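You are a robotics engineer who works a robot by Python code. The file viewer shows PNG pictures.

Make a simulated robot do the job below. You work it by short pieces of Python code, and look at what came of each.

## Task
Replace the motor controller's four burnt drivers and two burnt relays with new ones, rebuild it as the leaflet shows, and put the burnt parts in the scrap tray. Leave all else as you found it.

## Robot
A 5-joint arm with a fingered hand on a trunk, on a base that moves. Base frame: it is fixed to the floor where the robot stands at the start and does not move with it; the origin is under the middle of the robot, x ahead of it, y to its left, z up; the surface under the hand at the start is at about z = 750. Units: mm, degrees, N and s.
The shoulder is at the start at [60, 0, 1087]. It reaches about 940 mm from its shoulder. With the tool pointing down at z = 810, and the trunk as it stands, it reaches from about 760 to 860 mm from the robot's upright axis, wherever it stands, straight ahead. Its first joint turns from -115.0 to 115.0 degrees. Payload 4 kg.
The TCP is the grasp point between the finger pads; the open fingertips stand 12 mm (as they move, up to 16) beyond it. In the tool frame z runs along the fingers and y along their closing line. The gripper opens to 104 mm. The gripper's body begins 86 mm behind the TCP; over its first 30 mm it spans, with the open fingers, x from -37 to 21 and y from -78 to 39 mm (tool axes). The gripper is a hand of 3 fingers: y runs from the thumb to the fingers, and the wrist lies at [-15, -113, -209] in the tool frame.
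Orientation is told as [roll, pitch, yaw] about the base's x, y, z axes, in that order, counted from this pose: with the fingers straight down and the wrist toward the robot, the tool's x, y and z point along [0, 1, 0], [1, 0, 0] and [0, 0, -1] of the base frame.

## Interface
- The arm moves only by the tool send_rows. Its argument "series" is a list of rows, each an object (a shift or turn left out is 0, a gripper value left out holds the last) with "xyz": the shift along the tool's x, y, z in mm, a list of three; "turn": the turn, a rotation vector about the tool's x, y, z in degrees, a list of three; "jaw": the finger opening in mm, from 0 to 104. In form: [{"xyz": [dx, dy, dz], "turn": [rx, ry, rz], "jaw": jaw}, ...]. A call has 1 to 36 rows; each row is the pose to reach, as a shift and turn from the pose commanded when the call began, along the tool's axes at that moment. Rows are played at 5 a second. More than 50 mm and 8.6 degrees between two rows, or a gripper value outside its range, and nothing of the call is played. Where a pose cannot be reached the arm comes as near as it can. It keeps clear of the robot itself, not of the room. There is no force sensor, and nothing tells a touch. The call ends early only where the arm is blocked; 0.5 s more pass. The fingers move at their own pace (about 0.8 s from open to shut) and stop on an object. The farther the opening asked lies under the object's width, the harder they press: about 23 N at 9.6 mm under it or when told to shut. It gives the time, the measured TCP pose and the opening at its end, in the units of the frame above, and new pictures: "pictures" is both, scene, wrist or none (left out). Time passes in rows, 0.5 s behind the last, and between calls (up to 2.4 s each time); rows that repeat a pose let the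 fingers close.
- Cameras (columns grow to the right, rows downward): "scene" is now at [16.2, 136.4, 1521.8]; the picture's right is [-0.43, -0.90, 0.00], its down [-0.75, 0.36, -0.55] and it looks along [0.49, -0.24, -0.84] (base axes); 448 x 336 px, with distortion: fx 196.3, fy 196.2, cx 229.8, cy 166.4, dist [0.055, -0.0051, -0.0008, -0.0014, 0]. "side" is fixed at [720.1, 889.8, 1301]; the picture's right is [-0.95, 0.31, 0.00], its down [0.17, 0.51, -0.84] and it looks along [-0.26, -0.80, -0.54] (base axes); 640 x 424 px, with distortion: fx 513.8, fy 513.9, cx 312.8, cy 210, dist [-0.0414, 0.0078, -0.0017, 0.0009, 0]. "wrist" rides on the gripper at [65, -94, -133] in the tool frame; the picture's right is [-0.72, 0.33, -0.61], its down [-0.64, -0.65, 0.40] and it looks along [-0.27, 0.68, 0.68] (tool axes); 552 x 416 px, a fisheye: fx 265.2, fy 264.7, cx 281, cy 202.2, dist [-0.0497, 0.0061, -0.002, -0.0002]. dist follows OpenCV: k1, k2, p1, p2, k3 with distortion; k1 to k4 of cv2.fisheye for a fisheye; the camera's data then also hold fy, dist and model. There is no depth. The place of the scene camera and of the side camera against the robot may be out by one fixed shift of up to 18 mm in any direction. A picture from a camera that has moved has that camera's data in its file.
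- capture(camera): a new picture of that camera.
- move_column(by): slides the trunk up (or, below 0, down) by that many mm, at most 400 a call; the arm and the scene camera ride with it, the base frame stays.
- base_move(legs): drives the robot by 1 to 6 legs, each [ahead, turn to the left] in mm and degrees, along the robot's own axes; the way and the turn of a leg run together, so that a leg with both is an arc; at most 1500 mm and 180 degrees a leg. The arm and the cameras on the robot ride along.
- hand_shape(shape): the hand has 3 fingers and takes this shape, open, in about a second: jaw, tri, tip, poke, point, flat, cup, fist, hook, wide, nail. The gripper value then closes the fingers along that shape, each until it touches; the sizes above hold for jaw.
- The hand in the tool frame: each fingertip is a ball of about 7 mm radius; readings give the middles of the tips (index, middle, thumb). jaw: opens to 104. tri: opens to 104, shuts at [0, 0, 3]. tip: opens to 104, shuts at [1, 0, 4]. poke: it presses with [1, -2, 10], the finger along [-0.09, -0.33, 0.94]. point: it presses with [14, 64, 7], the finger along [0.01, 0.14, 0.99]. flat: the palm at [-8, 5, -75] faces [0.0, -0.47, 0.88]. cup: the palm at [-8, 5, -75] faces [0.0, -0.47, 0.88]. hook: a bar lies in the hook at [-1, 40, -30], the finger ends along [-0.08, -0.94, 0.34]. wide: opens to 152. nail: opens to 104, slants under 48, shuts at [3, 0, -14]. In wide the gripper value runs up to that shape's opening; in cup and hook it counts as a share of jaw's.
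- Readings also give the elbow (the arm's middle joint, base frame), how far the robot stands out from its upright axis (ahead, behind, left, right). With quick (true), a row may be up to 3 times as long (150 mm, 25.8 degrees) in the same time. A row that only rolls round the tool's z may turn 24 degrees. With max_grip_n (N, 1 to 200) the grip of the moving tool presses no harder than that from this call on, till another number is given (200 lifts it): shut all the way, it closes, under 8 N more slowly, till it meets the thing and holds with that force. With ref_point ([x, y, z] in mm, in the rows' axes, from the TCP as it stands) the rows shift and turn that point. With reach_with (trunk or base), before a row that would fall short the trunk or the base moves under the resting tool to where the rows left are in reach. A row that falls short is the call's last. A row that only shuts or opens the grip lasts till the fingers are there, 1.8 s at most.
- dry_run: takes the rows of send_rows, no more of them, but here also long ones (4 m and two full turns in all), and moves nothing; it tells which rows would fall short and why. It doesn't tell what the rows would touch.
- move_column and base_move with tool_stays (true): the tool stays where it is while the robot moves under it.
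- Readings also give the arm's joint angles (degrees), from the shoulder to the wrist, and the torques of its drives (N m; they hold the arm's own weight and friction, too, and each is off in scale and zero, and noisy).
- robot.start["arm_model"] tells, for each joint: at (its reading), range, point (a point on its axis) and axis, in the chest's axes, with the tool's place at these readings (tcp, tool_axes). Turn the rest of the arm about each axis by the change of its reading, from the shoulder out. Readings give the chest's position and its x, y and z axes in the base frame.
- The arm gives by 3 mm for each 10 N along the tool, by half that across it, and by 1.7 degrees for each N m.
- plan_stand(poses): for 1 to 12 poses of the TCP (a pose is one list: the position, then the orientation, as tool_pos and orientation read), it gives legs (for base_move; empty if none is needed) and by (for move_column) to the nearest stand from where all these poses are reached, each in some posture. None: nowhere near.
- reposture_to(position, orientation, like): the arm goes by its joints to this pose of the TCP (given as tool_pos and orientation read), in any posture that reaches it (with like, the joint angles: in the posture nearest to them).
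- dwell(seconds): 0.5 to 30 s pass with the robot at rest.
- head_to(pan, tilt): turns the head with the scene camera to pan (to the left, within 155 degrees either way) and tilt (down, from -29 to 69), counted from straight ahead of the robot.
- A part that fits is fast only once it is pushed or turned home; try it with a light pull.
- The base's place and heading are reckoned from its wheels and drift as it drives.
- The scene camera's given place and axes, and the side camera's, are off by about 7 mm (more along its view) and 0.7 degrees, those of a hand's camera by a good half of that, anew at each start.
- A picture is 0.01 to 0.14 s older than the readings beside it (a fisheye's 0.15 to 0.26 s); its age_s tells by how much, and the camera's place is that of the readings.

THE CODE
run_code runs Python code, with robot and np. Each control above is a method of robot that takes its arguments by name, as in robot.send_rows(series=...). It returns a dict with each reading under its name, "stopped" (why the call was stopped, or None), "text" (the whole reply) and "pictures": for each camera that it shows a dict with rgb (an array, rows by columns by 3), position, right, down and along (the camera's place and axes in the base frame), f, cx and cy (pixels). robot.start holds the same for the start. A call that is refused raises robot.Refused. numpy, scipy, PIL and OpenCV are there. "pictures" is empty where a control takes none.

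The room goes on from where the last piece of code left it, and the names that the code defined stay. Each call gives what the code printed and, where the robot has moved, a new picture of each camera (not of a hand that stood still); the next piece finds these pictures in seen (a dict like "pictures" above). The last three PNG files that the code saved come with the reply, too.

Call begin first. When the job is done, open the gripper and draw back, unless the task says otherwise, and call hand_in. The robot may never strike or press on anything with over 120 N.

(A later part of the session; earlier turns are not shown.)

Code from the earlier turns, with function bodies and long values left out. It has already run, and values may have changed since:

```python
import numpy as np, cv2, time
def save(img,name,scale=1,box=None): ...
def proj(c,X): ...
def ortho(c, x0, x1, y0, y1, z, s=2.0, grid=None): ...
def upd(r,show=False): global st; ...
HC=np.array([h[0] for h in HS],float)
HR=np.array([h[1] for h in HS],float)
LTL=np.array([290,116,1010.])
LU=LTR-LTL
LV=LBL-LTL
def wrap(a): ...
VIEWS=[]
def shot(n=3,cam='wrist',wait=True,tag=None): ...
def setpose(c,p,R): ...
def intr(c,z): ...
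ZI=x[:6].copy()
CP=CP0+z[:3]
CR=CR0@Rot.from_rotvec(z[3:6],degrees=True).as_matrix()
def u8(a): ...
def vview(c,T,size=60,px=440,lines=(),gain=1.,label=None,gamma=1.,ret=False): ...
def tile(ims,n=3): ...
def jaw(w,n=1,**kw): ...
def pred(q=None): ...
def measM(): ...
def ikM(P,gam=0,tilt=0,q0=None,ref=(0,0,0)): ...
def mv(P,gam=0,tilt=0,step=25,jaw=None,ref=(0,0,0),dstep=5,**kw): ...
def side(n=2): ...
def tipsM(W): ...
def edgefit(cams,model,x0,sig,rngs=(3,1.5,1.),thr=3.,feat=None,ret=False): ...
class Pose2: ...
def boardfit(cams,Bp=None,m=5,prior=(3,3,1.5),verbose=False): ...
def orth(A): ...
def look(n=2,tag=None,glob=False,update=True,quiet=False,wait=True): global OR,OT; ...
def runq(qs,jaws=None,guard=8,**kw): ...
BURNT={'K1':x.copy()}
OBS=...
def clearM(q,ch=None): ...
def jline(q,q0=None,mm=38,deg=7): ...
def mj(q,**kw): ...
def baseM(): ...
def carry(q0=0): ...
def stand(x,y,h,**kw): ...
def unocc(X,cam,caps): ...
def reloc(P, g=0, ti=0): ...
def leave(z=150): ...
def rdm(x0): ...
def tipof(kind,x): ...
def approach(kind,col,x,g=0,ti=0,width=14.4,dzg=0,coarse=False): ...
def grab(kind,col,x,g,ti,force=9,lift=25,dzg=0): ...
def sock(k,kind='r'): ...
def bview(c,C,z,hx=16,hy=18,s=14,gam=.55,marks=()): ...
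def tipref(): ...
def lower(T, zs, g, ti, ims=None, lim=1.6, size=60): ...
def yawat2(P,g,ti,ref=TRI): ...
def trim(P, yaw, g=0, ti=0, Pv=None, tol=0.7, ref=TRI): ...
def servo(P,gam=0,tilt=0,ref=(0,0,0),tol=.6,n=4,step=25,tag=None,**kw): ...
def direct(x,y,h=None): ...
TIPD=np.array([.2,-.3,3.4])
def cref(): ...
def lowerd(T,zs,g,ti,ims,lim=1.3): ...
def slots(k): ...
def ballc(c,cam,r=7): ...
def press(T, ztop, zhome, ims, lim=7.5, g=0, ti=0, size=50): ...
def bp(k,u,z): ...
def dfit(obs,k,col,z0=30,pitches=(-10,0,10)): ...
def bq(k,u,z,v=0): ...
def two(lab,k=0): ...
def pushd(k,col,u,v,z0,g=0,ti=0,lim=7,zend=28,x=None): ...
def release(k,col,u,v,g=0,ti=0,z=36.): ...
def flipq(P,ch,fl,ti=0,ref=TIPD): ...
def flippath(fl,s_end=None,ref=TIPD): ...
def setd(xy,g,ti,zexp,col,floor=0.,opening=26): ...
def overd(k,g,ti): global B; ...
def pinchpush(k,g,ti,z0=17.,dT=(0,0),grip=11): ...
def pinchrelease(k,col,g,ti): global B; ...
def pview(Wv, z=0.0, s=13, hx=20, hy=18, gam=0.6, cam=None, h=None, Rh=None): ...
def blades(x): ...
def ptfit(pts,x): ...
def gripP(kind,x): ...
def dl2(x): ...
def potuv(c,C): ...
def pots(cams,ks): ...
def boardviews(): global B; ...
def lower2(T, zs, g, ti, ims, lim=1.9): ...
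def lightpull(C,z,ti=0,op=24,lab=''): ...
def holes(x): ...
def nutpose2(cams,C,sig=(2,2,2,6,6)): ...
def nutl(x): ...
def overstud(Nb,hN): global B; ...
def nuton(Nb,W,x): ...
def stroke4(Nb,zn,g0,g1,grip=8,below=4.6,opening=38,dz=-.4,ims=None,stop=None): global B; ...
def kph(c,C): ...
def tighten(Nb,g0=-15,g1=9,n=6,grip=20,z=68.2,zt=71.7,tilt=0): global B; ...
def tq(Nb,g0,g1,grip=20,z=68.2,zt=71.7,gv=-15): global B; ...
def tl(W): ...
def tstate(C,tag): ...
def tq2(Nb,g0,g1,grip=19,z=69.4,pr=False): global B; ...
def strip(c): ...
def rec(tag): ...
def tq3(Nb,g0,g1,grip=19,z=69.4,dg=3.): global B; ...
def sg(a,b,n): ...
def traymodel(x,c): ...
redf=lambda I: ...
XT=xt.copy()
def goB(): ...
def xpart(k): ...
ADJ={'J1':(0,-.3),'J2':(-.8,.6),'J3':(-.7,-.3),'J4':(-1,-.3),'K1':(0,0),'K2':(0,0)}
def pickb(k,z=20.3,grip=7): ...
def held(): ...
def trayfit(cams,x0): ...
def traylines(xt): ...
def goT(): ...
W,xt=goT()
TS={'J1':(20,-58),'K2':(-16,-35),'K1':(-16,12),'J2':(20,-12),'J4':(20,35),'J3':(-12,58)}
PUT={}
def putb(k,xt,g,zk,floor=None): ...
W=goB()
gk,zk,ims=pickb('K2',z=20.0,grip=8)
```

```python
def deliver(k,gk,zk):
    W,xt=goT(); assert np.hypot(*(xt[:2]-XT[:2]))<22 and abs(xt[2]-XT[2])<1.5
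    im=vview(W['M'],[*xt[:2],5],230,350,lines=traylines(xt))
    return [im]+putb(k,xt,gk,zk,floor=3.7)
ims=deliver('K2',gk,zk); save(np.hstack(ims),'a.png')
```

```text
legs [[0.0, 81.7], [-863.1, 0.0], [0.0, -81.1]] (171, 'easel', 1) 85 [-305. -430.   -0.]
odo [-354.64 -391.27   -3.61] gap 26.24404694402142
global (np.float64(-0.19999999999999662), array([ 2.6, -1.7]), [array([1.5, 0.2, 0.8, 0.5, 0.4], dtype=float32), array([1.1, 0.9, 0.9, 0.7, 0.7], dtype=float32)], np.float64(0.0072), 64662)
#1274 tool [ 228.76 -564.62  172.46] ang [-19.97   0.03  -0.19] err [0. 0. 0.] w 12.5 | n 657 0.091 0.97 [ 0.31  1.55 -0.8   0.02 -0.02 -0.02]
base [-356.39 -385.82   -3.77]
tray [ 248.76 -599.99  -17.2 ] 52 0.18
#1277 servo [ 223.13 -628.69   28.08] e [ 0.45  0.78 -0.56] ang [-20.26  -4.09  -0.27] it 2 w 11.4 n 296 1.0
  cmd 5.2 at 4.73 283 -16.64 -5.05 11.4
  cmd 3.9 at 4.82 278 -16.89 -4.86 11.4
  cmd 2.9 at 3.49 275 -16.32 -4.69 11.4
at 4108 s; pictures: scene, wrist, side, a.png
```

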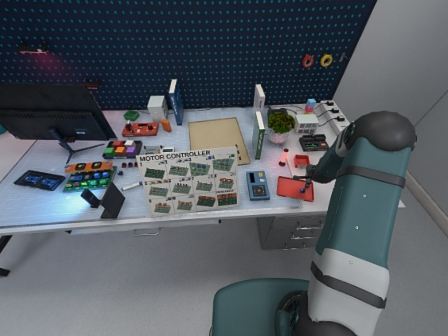

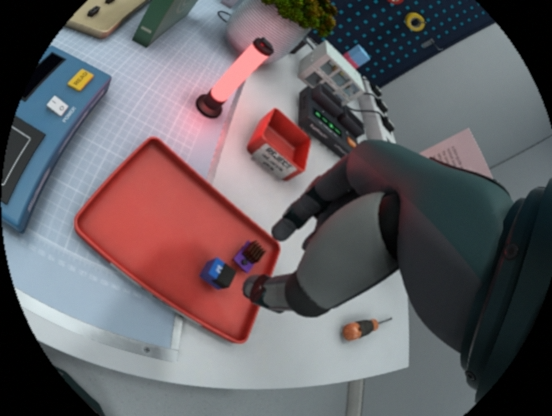

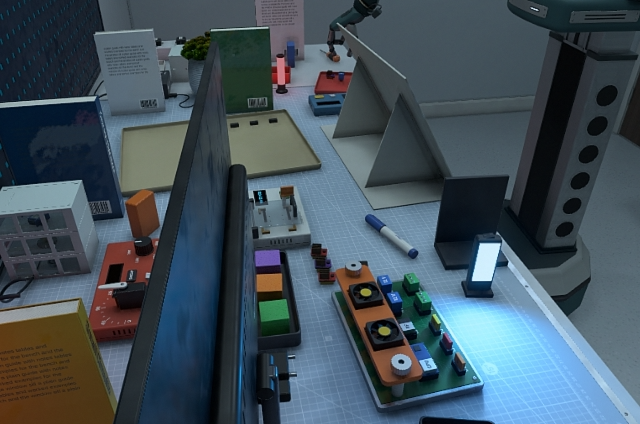

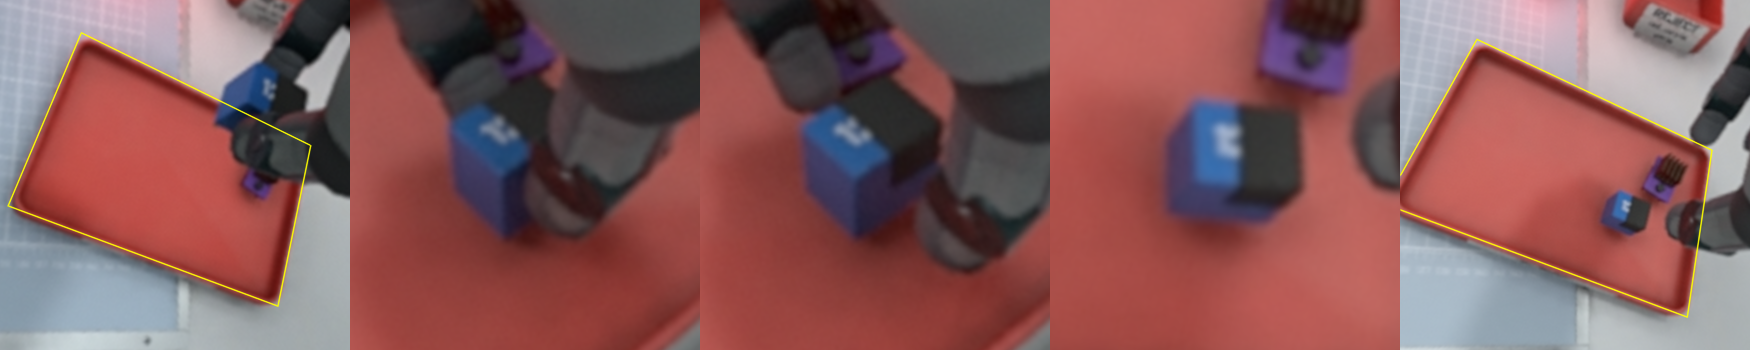

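```python
TS.update({'J2':(22,-8),'J4':(22,36),'K1':(-20,14),'J3':(-14,60)})
W=goB(); gk,zk,i1=pickb('J2'); i2=deliver('J2',gk,zk); save(tile(i1+i2,5),'a.png')
```

```text
legs [[0.0, 82.7], [841.4, 0.0], [0.0, -78.9]] (207, 'easel', 1) 144 [-195.  440.    0.]
global (np.float64(0.8000000000000043), array([ 3.2, -2.6]), [array([3.3, 1.5, 1.6, 1.7, 1.6], dtype=float32), array([3.5, 1.7, 1.8, 1.9, 1.6], dtype=float32)], np.float64(0.0176), 60293)
#1283 tool [415.52 342.95 170.56] ang [-12.17   0.19  -0.14] err [ 0.03 -0.01  0.07] w 31.6 | n 1387 0.107 0.97 [-0.48  0.22  0.14 -0.   -0.06 -0.03]
base [-196.77  443.81    0.27]
board Pose(435.15,459.75,3.34) {'n': 17, 'med': 0.07}
yaw diff 0.7553475081165288 g 0.5554025794974476
Traceback (most recent call last):
  File "code250", line 8, in pickb
    W=servo(np.array([*P,z]),g,ref=TIPD,step=6,tol=.8,n=3)
  File "code119", line 5, in servo
    mv(P,gam,tilt,step,ref=ref,**kw); dp=G.dp.copy(); W=look(quiet=True,tag=tag); e=W['p']+W['R']@np.array(ref,float)-P
    ~~^^^^^^^^^^^^^^^^^^^^^^^^^^^^^^
  File "code24", line 43, in mv
    qs=line(P,gam,tilt,step,dstep,ref); return runq(qs,None if jaw is None else [jaw]*len(qs),**kw)
                                               ~~~~^^^^^^^^^^^^^^^^^^^^^^^^^^^^^^^^^^^^^^^^^^^^^^^^
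  File "code40", line 29, in runq
    cl=clearM(q); assert cl[0]>=min(guard,c0-1),('too near',cl,q)
                         ^^^^^^^^^^^^^^^^^^^^^^
AssertionError: ('too near', (5, 'flasher', 1), array([19.67, 64.36,  0.  , 86.03,  0.  , -7.21,  0.88]))
at 4130 s; pictures: scene, wrist, side
```

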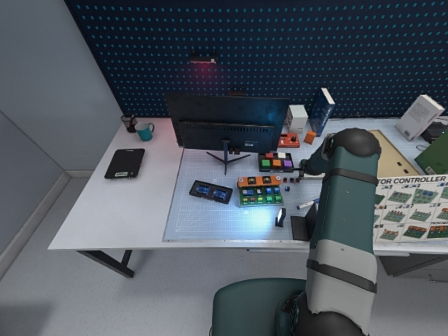

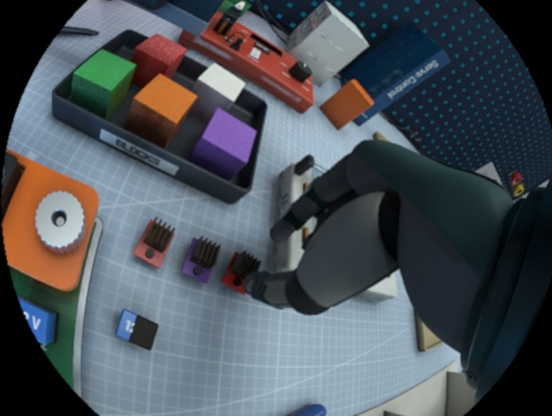

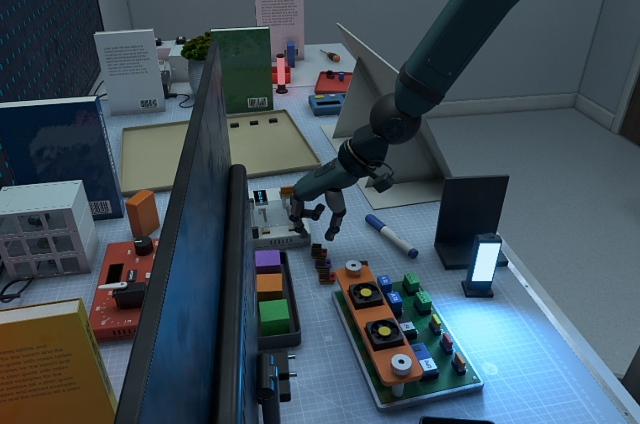

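```python
W=look(quiet=True,n=4)
Wv=VIEWS[1252]; print(Wv['M']['position'])
save(np.hstack([ortho(Wv['M'],440,620,150,300,0,3.5,10),ortho(Wv['M'],440,620,150,300,25,3.5,10),ortho(W['M'],440,620,150,300,25,3.5,10)]),'a.png')
print(np.array(tipsM(W)),W['p'])
```

```text
[414.99 300.34 208.31]
[[493.78 239.49  44.8 ]
 [466.31 237.76  94.95]
 [453.33 252.64  45.24]] [473.65 245.35  48.76]
at 4130 s; pictures: scene, wrist, side, a.png
```

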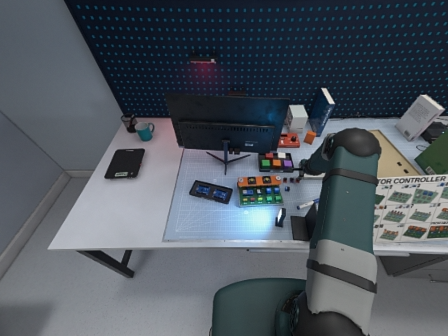

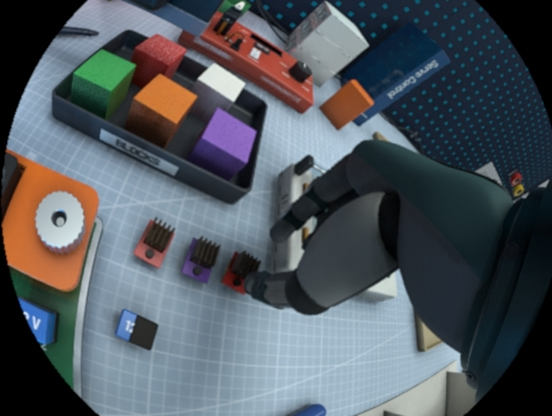

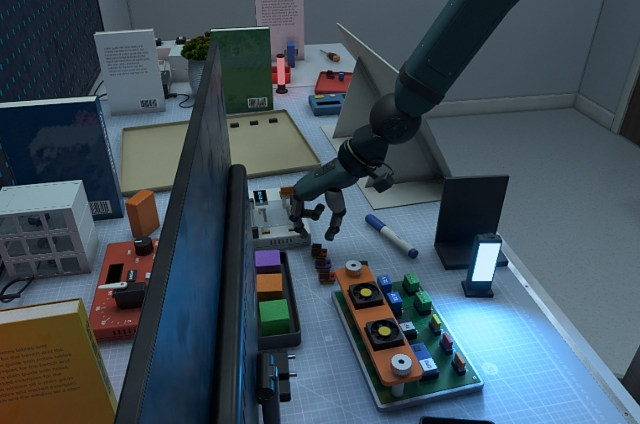

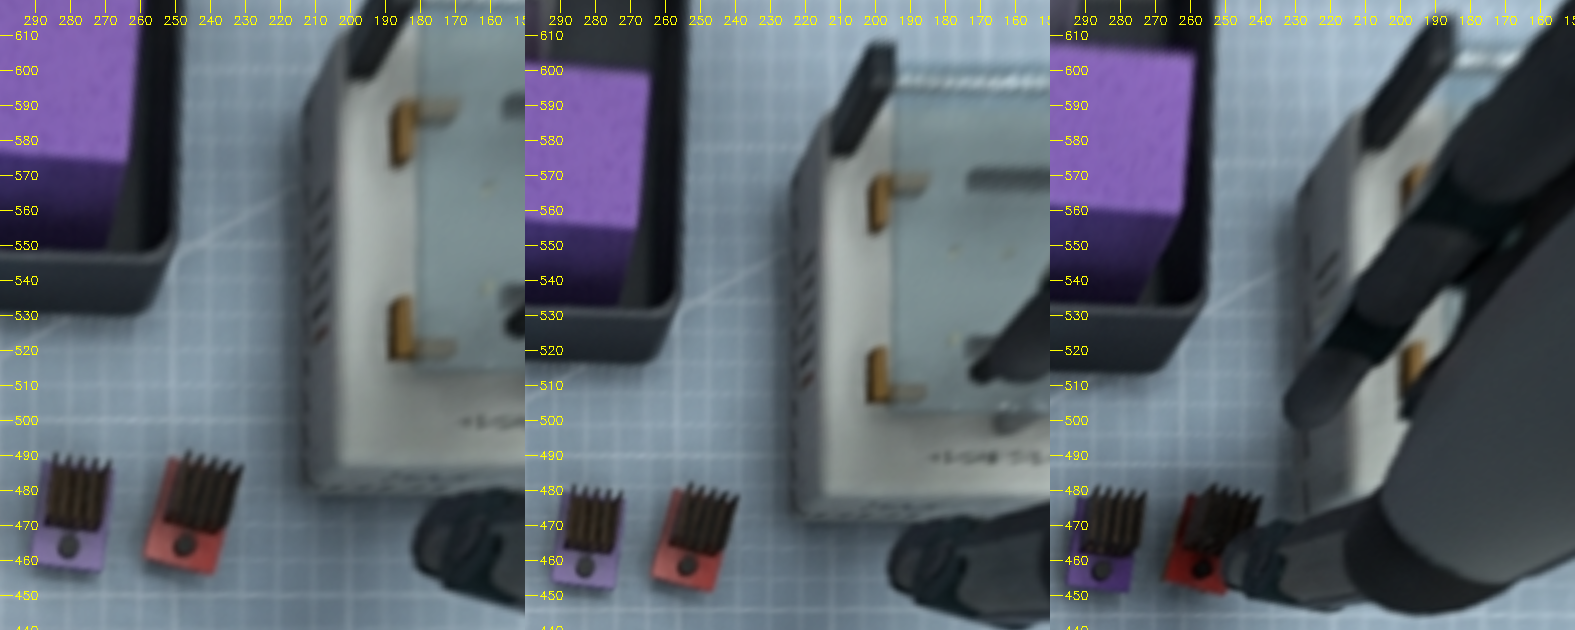

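```python
OBS[:]=[o for o in OBS if o[0]!='flasher']+[('flasher',(474,36,0),(612,214,28)),('flasher2',(490,36,0),(612,201,48)),('flasher3',(572,36,0),(612,214,55))]
print(clearM(ikM([474.2,245.6,20.3],.5,0,ref=TIPD)))
gk,zk,i1=pickb('J2'); i2=deliver('J2',gk,zk); save(tile(i1+i2,5),'a.png')
```

```text
(7, 'flasher', 1)
yaw diff 0.7290289657686344 g 0.5360507101239959
Traceback (most recent call last):
  File "code250", line 8, in pickb
    W=servo(np.array([*P,z]),g,ref=TIPD,step=6,tol=.8,n=3)
  File "code119", line 5, in servo
    mv(P,gam,tilt,step,ref=ref,**kw); dp=G.dp.copy(); W=look(quiet=True,tag=tag); e=W['p']+W['R']@np.array(ref,float)-P
    ~~^^^^^^^^^^^^^^^^^^^^^^^^^^^^^^
  File "code24", line 43, in mv
    qs=line(P,gam,tilt,step,dstep,ref); return runq(qs,None if jaw is None else [jaw]*len(qs),**kw)
                                               ~~~~^^^^^^^^^^^^^^^^^^^^^^^^^^^^^^^^^^^^^^^^^^^^^^^^
  File "code40", line 29, in runq
    cl=clearM(q); assert cl[0]>=min(guard,c0-1),('too near',cl,q)
                         ^^^^^^^^^^^^^^^^^^^^^^
AssertionError: ('too near', (6, 'flasher', 1), array([19.65, 66.67,  0.  , 84.5 ,  0.  , -7.93,  0.85]))
at 4134 s; pictures: scene, wrist, side
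```

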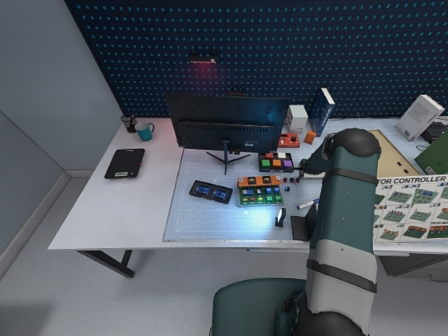

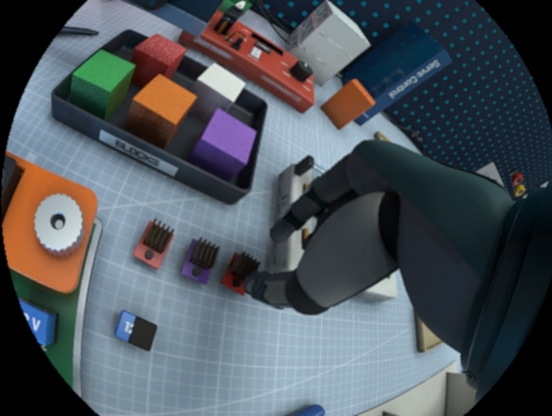

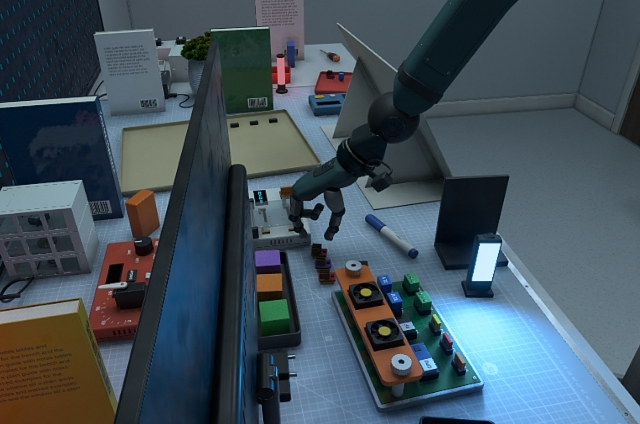

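```python
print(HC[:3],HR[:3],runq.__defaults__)
d0=runq.__defaults__; runq.__defaults__=(None,3)
try: gk,zk,i1=pickb('J2')
finally: runq.__defaults__=d0
i2=deliver('J2',gk,zk); save(tile(i1+i2,5),'a.png')
```

```text
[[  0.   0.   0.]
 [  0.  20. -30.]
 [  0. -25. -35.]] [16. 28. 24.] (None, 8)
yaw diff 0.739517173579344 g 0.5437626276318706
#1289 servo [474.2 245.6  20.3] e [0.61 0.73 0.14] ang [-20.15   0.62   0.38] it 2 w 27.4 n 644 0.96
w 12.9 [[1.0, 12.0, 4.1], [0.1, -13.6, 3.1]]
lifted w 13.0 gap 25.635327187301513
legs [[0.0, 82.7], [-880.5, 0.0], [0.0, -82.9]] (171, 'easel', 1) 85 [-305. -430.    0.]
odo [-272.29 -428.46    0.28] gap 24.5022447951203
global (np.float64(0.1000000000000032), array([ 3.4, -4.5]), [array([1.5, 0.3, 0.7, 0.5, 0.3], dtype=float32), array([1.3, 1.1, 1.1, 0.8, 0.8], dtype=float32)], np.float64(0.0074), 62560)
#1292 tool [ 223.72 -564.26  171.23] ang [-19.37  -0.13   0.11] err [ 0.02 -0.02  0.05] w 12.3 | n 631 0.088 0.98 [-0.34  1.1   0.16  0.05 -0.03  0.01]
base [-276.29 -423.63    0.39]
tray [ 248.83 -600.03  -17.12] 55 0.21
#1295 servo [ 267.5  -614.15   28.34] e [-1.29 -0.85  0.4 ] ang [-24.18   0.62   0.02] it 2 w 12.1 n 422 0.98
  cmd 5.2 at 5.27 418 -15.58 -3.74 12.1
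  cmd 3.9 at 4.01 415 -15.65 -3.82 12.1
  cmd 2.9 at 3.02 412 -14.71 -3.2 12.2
at 4179 s; pictures: scene, wrist, side, a.png
```

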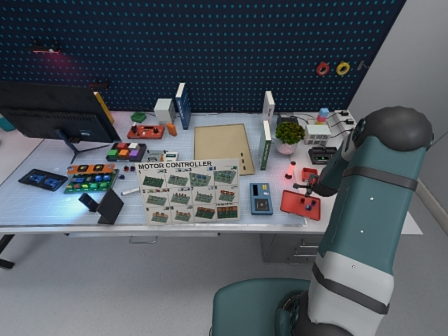

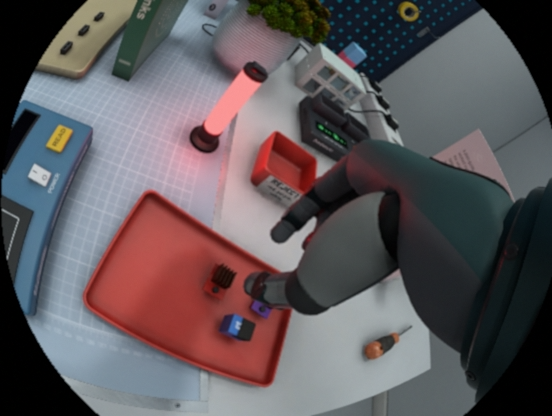

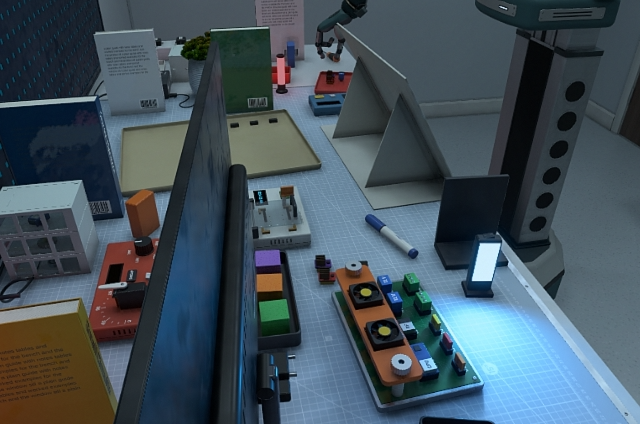

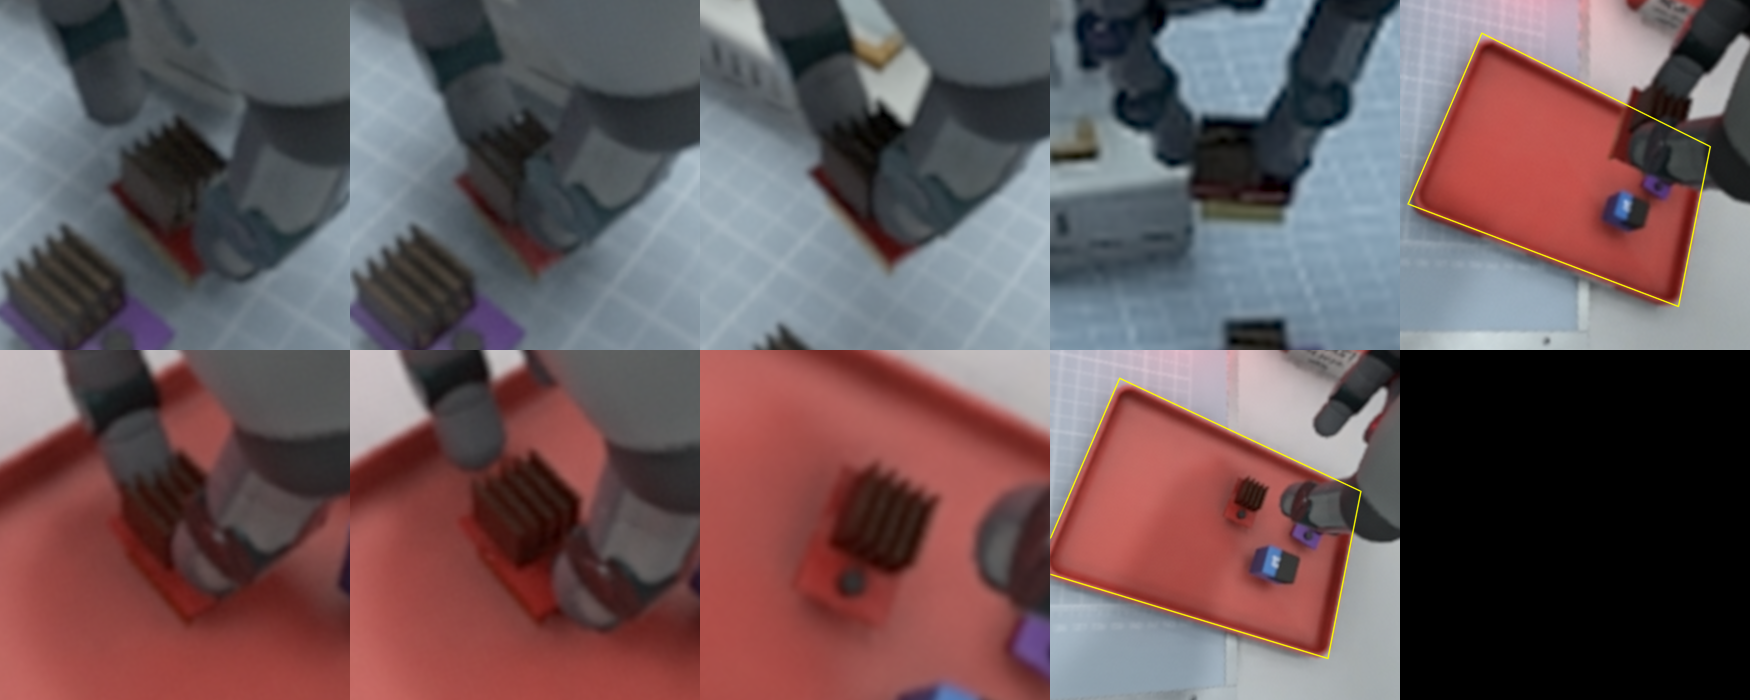

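```python
def goT():
    leave(150); carry(12); stand(-325,-420,0); print('odo',baseM(),'gap',held()); assert held()>20
    W=reloc([230,-570,170]); x,info=trayfit([W['M']],XT); print('tray',x[:3],info['n'],info['med'])
    return W,x
W=goB(); gk,zk,i1=pickb('J4'); i2=deliver('J4',gk,zk); save(tile(i1+i2,5),'a.png')
```

```text
legs [[0.0, 84.2], [867.4, 0.0], [0.0, -84.6]] (148, 'easel', 1) 58 [-195.  440.    0.]
global (np.float64(0.7000000000000046), array([0.6, 0.3]), [array([3.3, 1.5, 1.6, 1.6, 1.6], dtype=float32), array([3.4, 1.7, 1.7, 2. , 1.7], dtype=float32)], np.float64(0.0177), 60657)
#1301 tool [420.72 341.07 171.43] ang [-13.05   0.19  -0.11] err [-0.02 -0.   -0.06] w 27.5 | n 1380 0.108 0.97 [-0.09  0.14  0.17  0.01 -0.   -0.01]
base [-200.7   452.66    0.4 ]
board Pose(435.13,459.80,3.33) {'n': 17, 'med': 0.06}
yaw diff -8.24448694022874 g -4.0
#1303 servo [474.  279.7  20.3] e [0.45 0.26 0.27] ang [-11.37  -4.04   0.14] it 1 w 27.5 n 606 0.97
w 11.8 [[0.3, 12.5, 3.6], [0.0, -14.4, 3.9]]
lifted w 11.9 gap 26.90334551686834
legs [[0.0, 81.5], [-881.5, 0.0], [0.0, -81.9]] (186, 'easel', 1) 106 [-325. -420.   -0.]
odo [-335.95 -448.59    0.25] gap 25.228753437298483
global (np.float64(0.1000000000000032), array([ 4.3, -5. ]), [array([1.1, 0.2, 0.7, 0.6, 0.2], dtype=float32), array([0.8, 0.9, 0.6, 0.6, 0.9], dtype=float32)], np.float64(0.0067), 64164)
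#1306 tool [ 220.61 -562.32  172.45] ang [-14.7   -0.13   0.06] err [ 0.02 -0.02  0.05] w 12.3 | n 660 0.094 0.97 [-1.32  0.8   1.09  0.03 -0.07  0.04]
base [-341.9  -444.08    0.46]
tray [ 249.17 -600.18  -16.87] 53 0.22
#1309 servo [ 280.67 -572.11   28.69] e [ 0.48 -0.08  1.23] ang [-8.56 -4.13  0.41] it 2 w 12.3 n 427 0.96
  cmd 5.2 at 5.56 399 -16.79 -4.97 12.3
  cmd 3.9 at 4.54 405 -16.89 -4.99 12.3
  cmd 2.9 at 3.67 405 -16.86 -5.12 12.3
at 4243 s; pictures: scene, wrist, side, a.png
```

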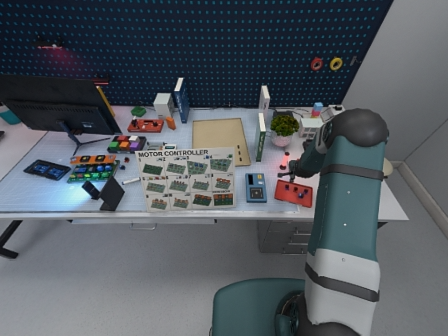

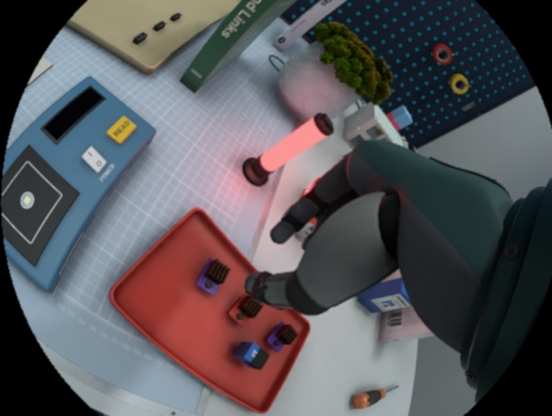

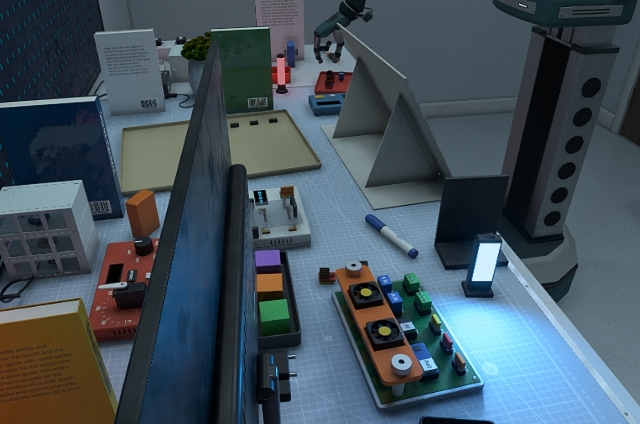

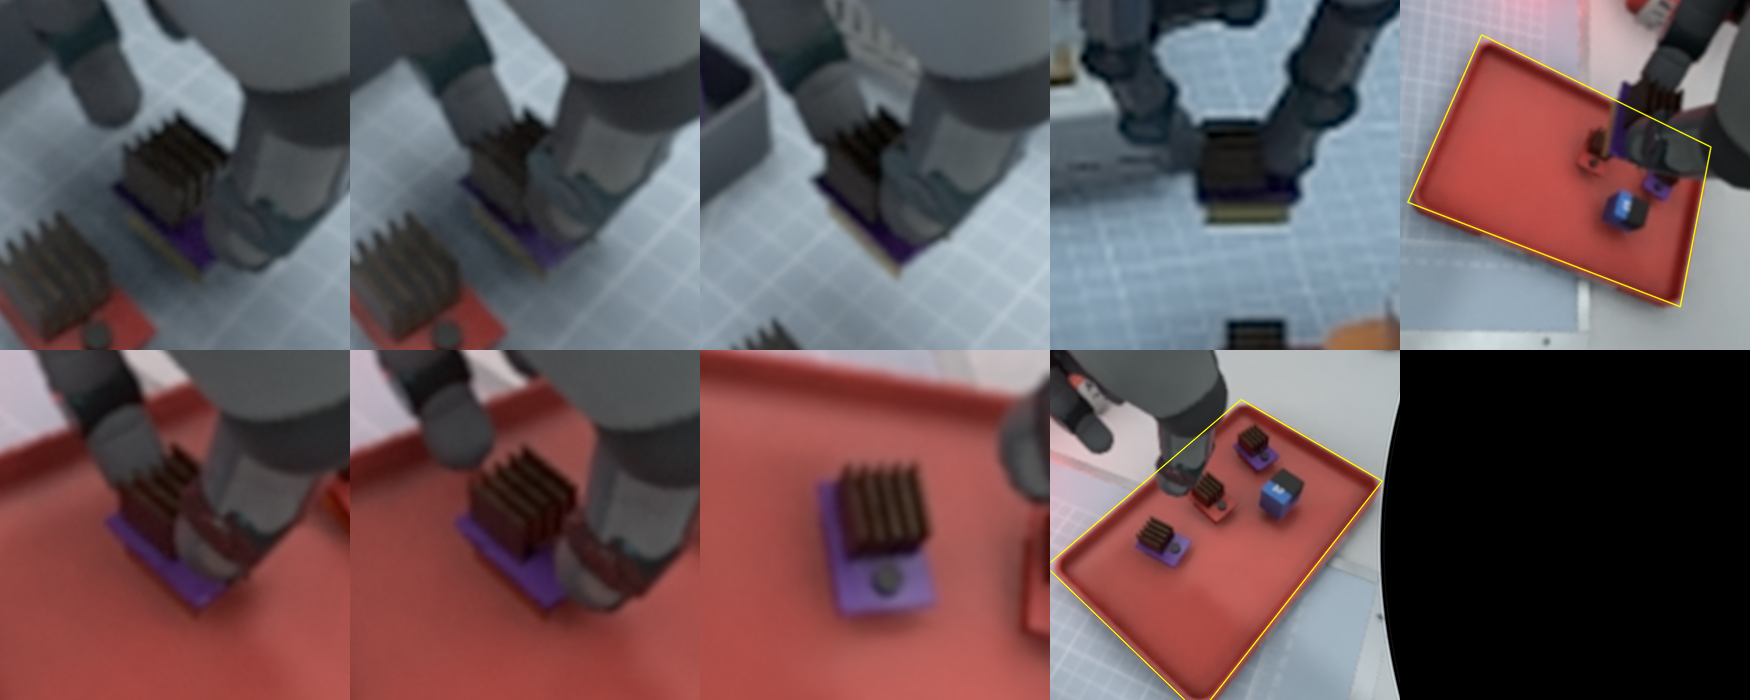

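```python
def pickb(k,z=20.3,grip=7,g=0.):
    x=BURNT[k]; P=x[:2]+ADJ[k]; op=28 if k[0]=='J' else 33
    p,R=pred(); p=p+R@TIPD
    if p[2]<100: mv([p[0],p[1],105],0,ref=TIPD)
    print('yaw diff',wrap(yawat2([*P,z],g,0,TIPD)-x[5]))
    mv([*P,105],g,ref=TIPD,jaw=op); look(quiet=True); mv([*P,45],g,ref=TIPD,step=10); W0=look(quiet=True); print(W0['err'],*boardfit(W0['M']))
    W=servo(np.array([*P,z]),g,ref=TIPD,step=6,tol=.8,n=3)
    jaw(0,max_grip_n=4); jaw(0,max_grip_n=grip); w0=st['gripper_width']; t=np.array(st['fingertips']); print('w',w0,t[[0,2]].tolist())
    W1=look(update=False,quiet=True); mv([*P,z+8],g,ref=TIPD,step=4); mv([*P,60],g,ref=TIPD,step=8); mv([*P,90],g,ref=TIPD,step=12); W2=look(quiet=True,n=3); D=side(3); print('lifted w',st['gripper_width'],'gap',held(),*boardfit(W2['M']))
    ims=[vview(W['M'],[*P,15],70,350,gamma=.7),vview(W1['M'],[*P,15],70,350,gamma=.7),vview(W2['M'],[*P,82],70,350,gamma=.7),vview(D,[*P,80],90,350,gamma=.7)]
    assert held()>20,'empty'
    return g,(W1['p']+W1['R']@TIPD)[2],ims
W=goB(); gk,zk,i1=pickb('K1',z=20.,grip=8); i2=deliver('K1',gk,zk); save(tile(i1+i2,5),'a.png')
```

```text
legs [[0.0, 80.1], [896.2, 0.0], [0.0, -80.6]] (204, 'easel', 1) 119 [-195.  440.   -0.]
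global (np.float64(3.552713678800501e-15), array([-8. , 12.5]), [array([1.5, 1.4, 1.5, 1.5, 3.1], dtype=float32), array([2.1, 3.7, 2. , 2.2, 2.2], dtype=float32)], np.float64(0.0182), 59936)
#1315 tool [431.29 326.84 165.  ] ang [-14.58   0.12   0.16] err [ 0.02 -0.03  0.05] w 26.3 | n 1342 0.109 0.96 [ 0.3  -0.38 -0.62  0.07  0.02  0.02]
base [-175.28  453.15   -0.5 ]
board Pose(435.07,459.76,3.31) {'n': 14, 'med': 0.11}
yaw diff -7.918807098840745
[ 0.28 -0.14 -0.21] Pose(435.21,459.73,3.24) {'n': 11, 'med': 0.07}
#1319 servo [410.82 315.68  20.  ] e [-0.32  0.01 -0.15] ang [-16.11  -0.01   0.07] it 2 w 31.3 n 420 0.95
w 8.6 [[1.0, 11.0, 5.7], [-0.2, -15.8, 2.9]]
lifted w 8.7 gap 26.97257866797315 Pose(435.23,459.70,3.24) {'n': 13, 'med': 0.06}
legs [[0.0, 80.8], [-885.9, 0.0], [0.0, -80.3]] (185, 'easel', 1) 106 [-325. -420.   -0.]
odo [-294.66 -441.73    2.68] gap 26.340273347101014
global (np.float64(-0.2999999999999967), array([13. ,  1.8]), [array([0.6, 1.2, 0.4, 0.6, 0.6], dtype=float32), array([1. , 0.9, 0.9, 0.6, 0.8], dtype=float32)], np.float64(0.0069), 65172)
#1322 tool [ 215.44 -569.42  175.07] ang [-17.73   0.06  -0.22] err [-0.05  0.   -0.11] w 9.2 | n 606 0.096 0.98 [-0.22  1.19 -0.72  0.03 -0.12  0.05]
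base [-307.03 -439.94    2.48]
tray [ 248.93 -600.13  -17.14] 67 0.12
#1325 servo [ 233.94 -580.86   27.95] e [-0.42 -0.7   0.18] ang [-18.39  -0.07   0.05] it 2 w 10.8 n 342 0.96
  cmd 5.2 at 3.51 323 -15.09 -3.26 10.8
at 4305 s; pictures: scene, wrist, side, a.png
```

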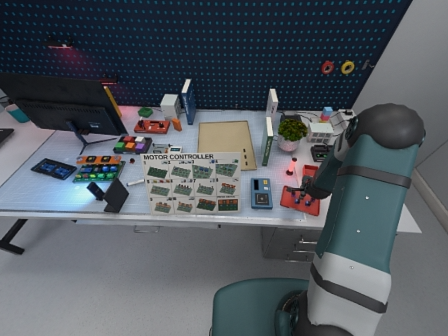

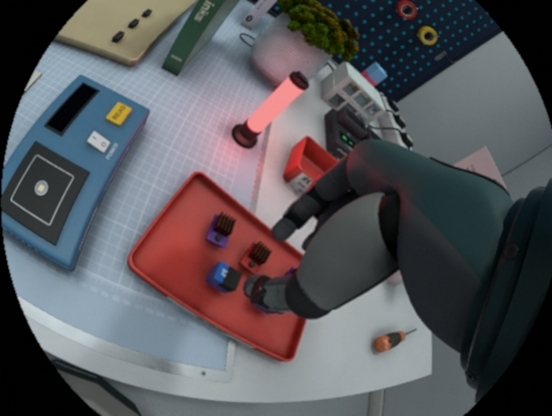

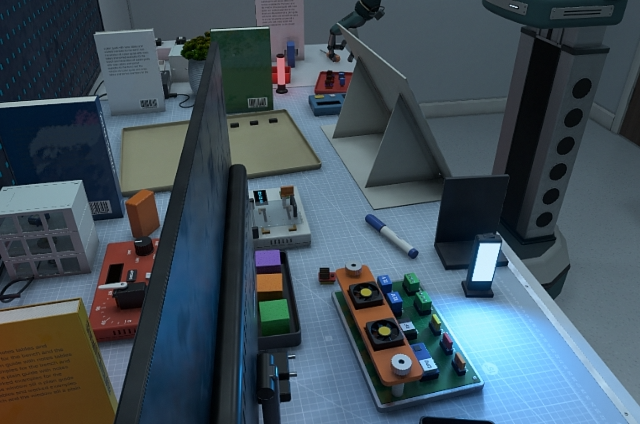

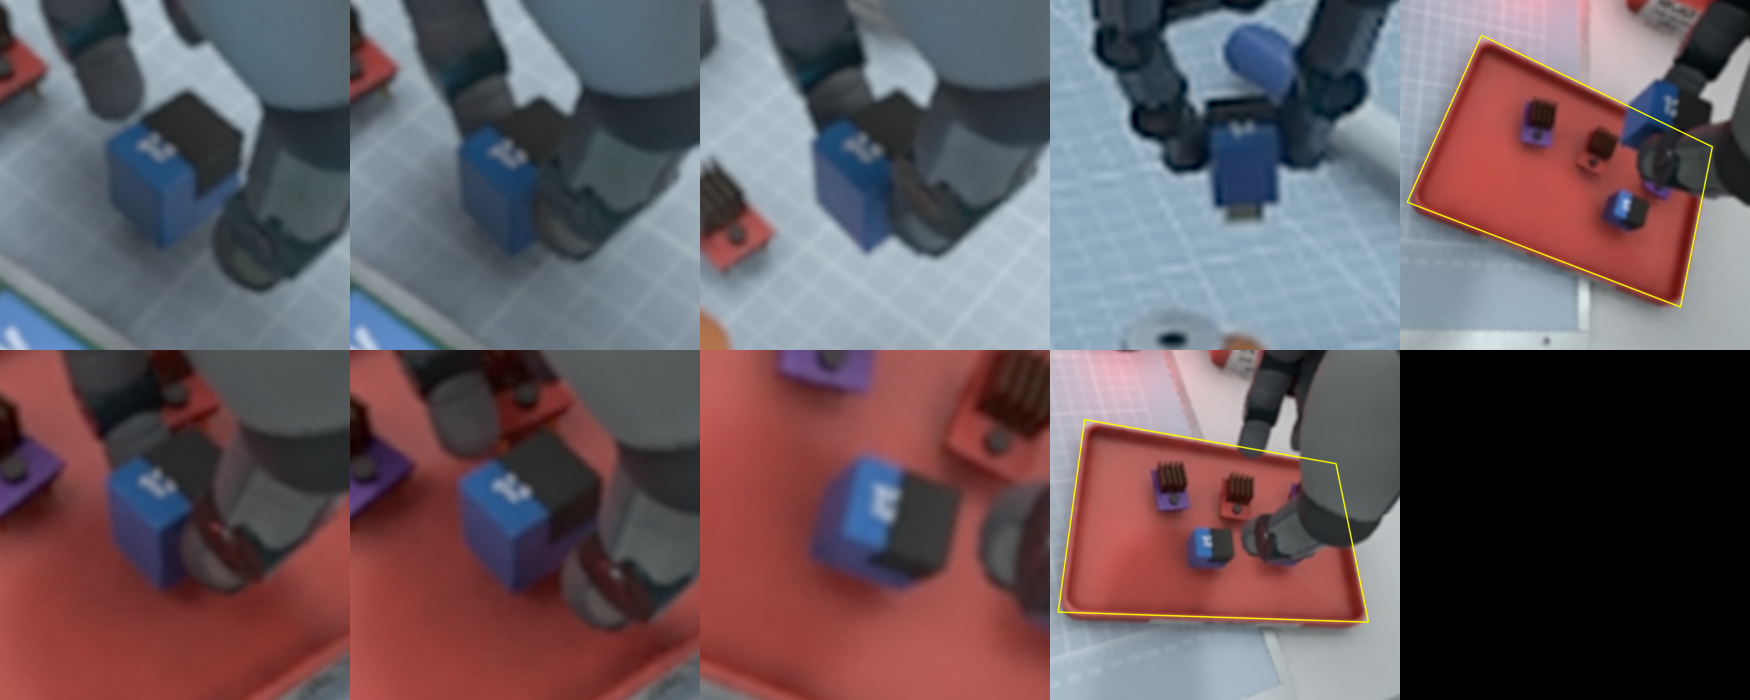

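```python
print([(v['id'],v['tag']) for v in VIEWS[:140] if v.get('tag')])
print(LTL,LU,LV)
import os; print(sorted(os.listdir('.'))[:80])
```

```text
[(12, 'tip'), (13, 'tri'), (14, 'nail')]
[ 290.  116. 1010.] [ -22. -428.   -2.] [-155.    4. -255.]
['.link', '.mark', '.new', '.shown', 'a.png', 'b.png', 'c.png', 'now.json', 'pics', 'printed.txt']
at 4305 s; pictures: none, as the robot has not moved
```

```python
ims=[]
for v in VIEWS[:12]:
    im=cv2.resize(v['rgb'],(368,277)); cv2.putText(im,str(v['id']),(5,20),0,.7,(255,255,0),2); ims.append(im)
save(tile(ims,4),'a.png'); print(len(os.listdir('pics')),sorted(os.listdir('pics'))[:10])
```

```text
8706 ['000_scene.json', '000_scene.png', '000_side.json', '000_side.png', '000_wrist.json', '000_wrist.png', '001_scene.json', '001_scene.png', '001_side.json', '001_side.png']
at 4305 s; pictures: a.png
```

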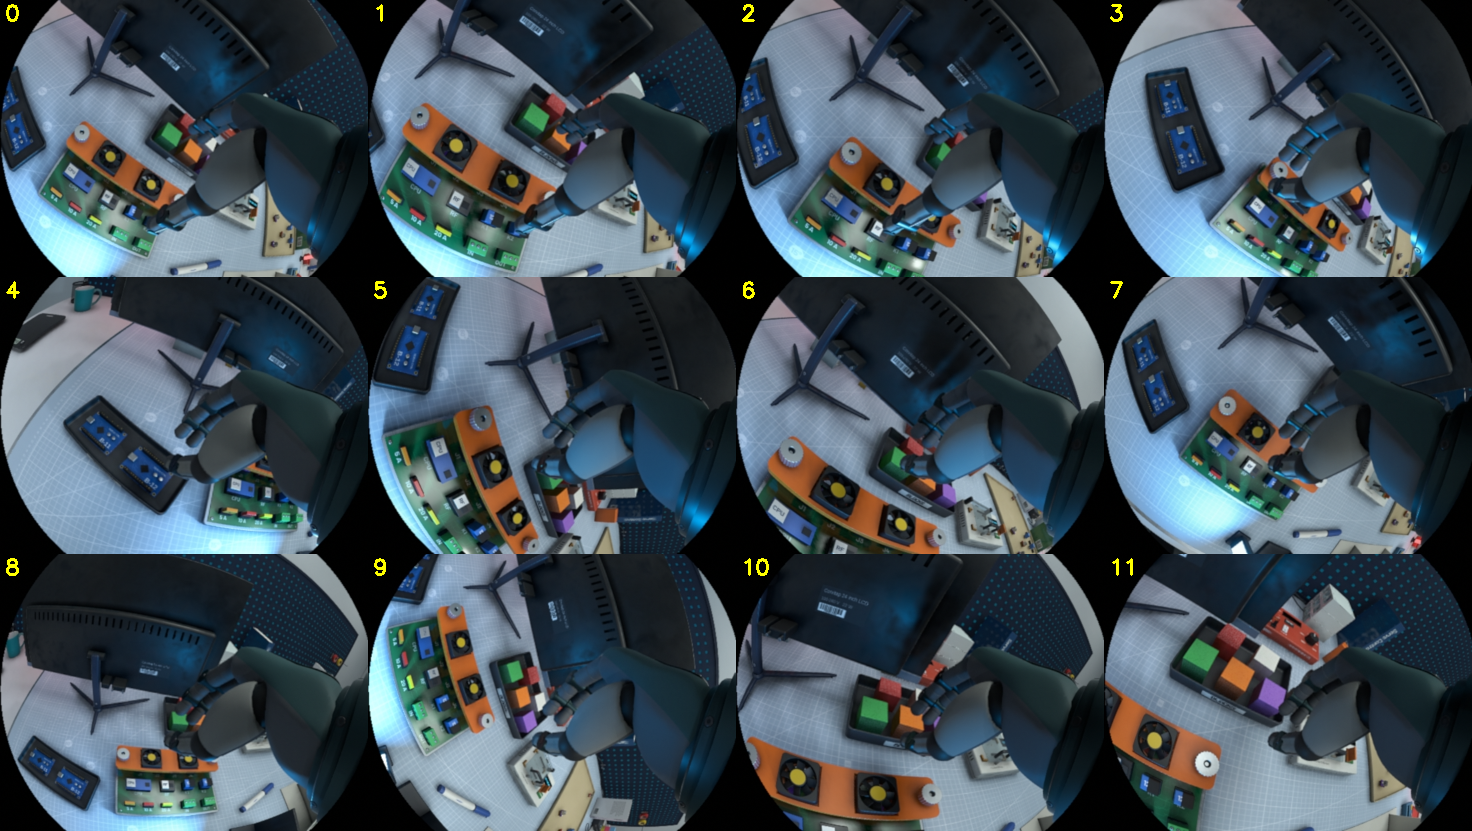

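```python
leave(150); carry(0)
def easelrect(c,s=3.):
    TL=np.array([290.,116,260]); u=np.array([-22.,-428,-2]); v=np.array([-155.,4,-255])
    U_,V_=np.meshgrid(np.linspace(-.06,1.06,int(480*s)),np.linspace(-.06,1.06,int(335*s)))
    uv=proj(c,TL+U_[...,None]*u+V_[...,None]*v).astype(np.float32); return u8(255*(np.clip(cv2.remap(c['rgbf'],uv[...,0],uv[...,1],cv2.INTER_LANCZOS4),0,255)/255)**.85)
for P in ([110,-330,150],[90,-230,150],[60,-150,150]):
    q=ikM(P,-15,0,ref=TIPD,q0=[-20,30,0,130,0,-20,0]); print(P,q.round(),clearM(q),min(clearM(k) for k in jline(q)))
```

```text
Traceback (most recent call last):
  File "code263", line 7, in <module>
    q=ikM(P,-15,0,ref=TIPD,q0=[-20,30,0,130,0,-20,0]); print(P,q.round(),clearM(q),min(clearM(k) for k in jline(q)))
  File "code24", line 20, in ikM
    assert np.abs(f).max()<.3,('unreachable',P,q,f)
           ^^^^^^^^^^^^^^^^^^
AssertionError: ('unreachable', array([ 110., -330.,  150.]), array([-14.39,  27.21,   0.  , 146.5 ,   0.  , -31.98, -23.68]), array([ 6.68,  1.99, -1.68, -4.03,  1.42]))
at 4310 s; pictures: scene, wrist, side
```

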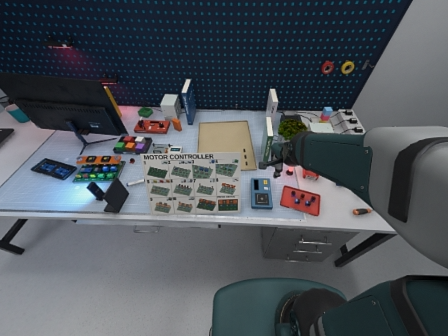

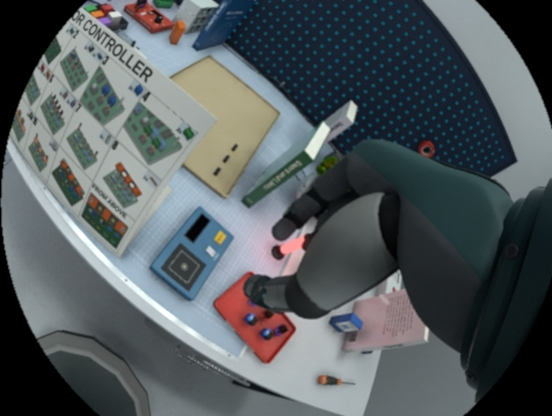

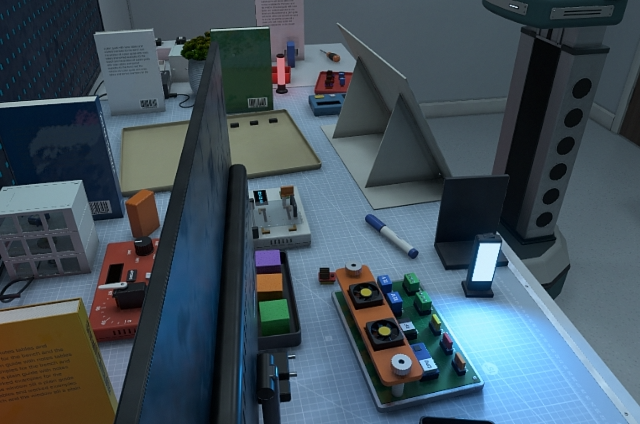

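```python
good=[]
for P in ([140,-340,110],[140,-300,130],[130,-240,130],[110,-170,130],[110,-100,130],[100,-30,130]):
    for gg in (0,15):
        try:
            q=ikM(P,gg,0,ref=TIPD,q0=[-20,30,0,130,0,-20,0]); p,R=pred(q); print(P,gg,q.round(),clearM(q),min(clearM(k) for k in jline(q)),(p+R@CP).round())
        except AssertionError: print(P,gg,'no')
```

```text
[140, -340, 110] 0 [ -9.  36.   0. 141.   0. -33.   0.] (48, 'easel', 1) (48, 'easel', 1) [  38. -298.  244.]
[140, -340, 110] 15 [ -7.  38.   0. 143.   0. -40.  24.] (56, 'easel', 1) (56, 'easel', 1) [  54. -300.  255.]
[140, -300, 130] 0 [-15.  33.   0. 140.   0. -29.   0.] (52, 'easel', 1) (52, 'easel', 1) [  35. -267.  264.]
[140, -300, 130] 15 [-13.  34.   0. 142.   0. -35.  24.] (52, 'easel', 1) (52, 'easel', 1) [  51. -269.  275.]
[130, -240, 130] 0 [-23.  33.   0. 137.   0. -27.   0.] (58, 'easel', 1) (58, 'easel', 1) [  21. -222.  264.]
[130, -240, 130] 15 [-21.  35.   0. 140.   0. -33.  24.] (56, 'easel', 1) (56, 'easel', 1) [  37. -222.  275.]
[110, -170, 130] 0 [-32.  35.   0. 133.   0. -25.   1.] (72, 'easel', 1) (71, 'easel', 1) [  -0. -170.  264.]
[110, -170, 130] 15 [-31.  36.   0. 136.   0. -31.  24.] (68, 'easel', 1) (67, 'easel', 1) [  16. -167.  275.]
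[110, -100, 130] 0 [-39.  38.   0. 125.   0. -19.   1.] (69, 'easel', 1) (66, 'easel', 1) [   1. -113.  264.]
[110, -100, 130] 15 [-37.  38.   0. 128.   0. -25.  25.] (63, 'easel', 1) (61, 'easel', 1) [  16. -108.  275.]
[100, -30, 130] 0 [-45.  41.   0. 116.   0. -14.   1.] (74, 'easel', 1) (65, 'easel', 1) [ -7. -55. 264.]
[100, -30, 130] 15 [-44.  41.   0. 119.   0. -20.  25.] (67, 'easel', 1) (60, 'easel', 1) [  7. -49. 275.]
at 4310 s; pictures: none, as the robot has not moved
```

```python
LV_=[]
for P in ([140,-340,110],[130,-240,130],[110,-130,130]):
    q=ikM(P,0,0,ref=TIPD,q0=[-20,30,0,130,0,-20,0]); assert min(clearM(k)[0] for k in jline(q))>35; mj(q)
    W0=shot(8); p,R=measM(); R=orth(R); c=intr(setpose(W0,p+R@CP,R@CR),ZI); LV_.append(c)
R_=[easelrect(c) for c in LV_]
save(R_[0],'a.png'); save(R_[1],'b.png'); save(R_[2],'c.png')
```

```text
at 4316 s; pictures: scene, wrist, side, a.png, b.png, c.png
```

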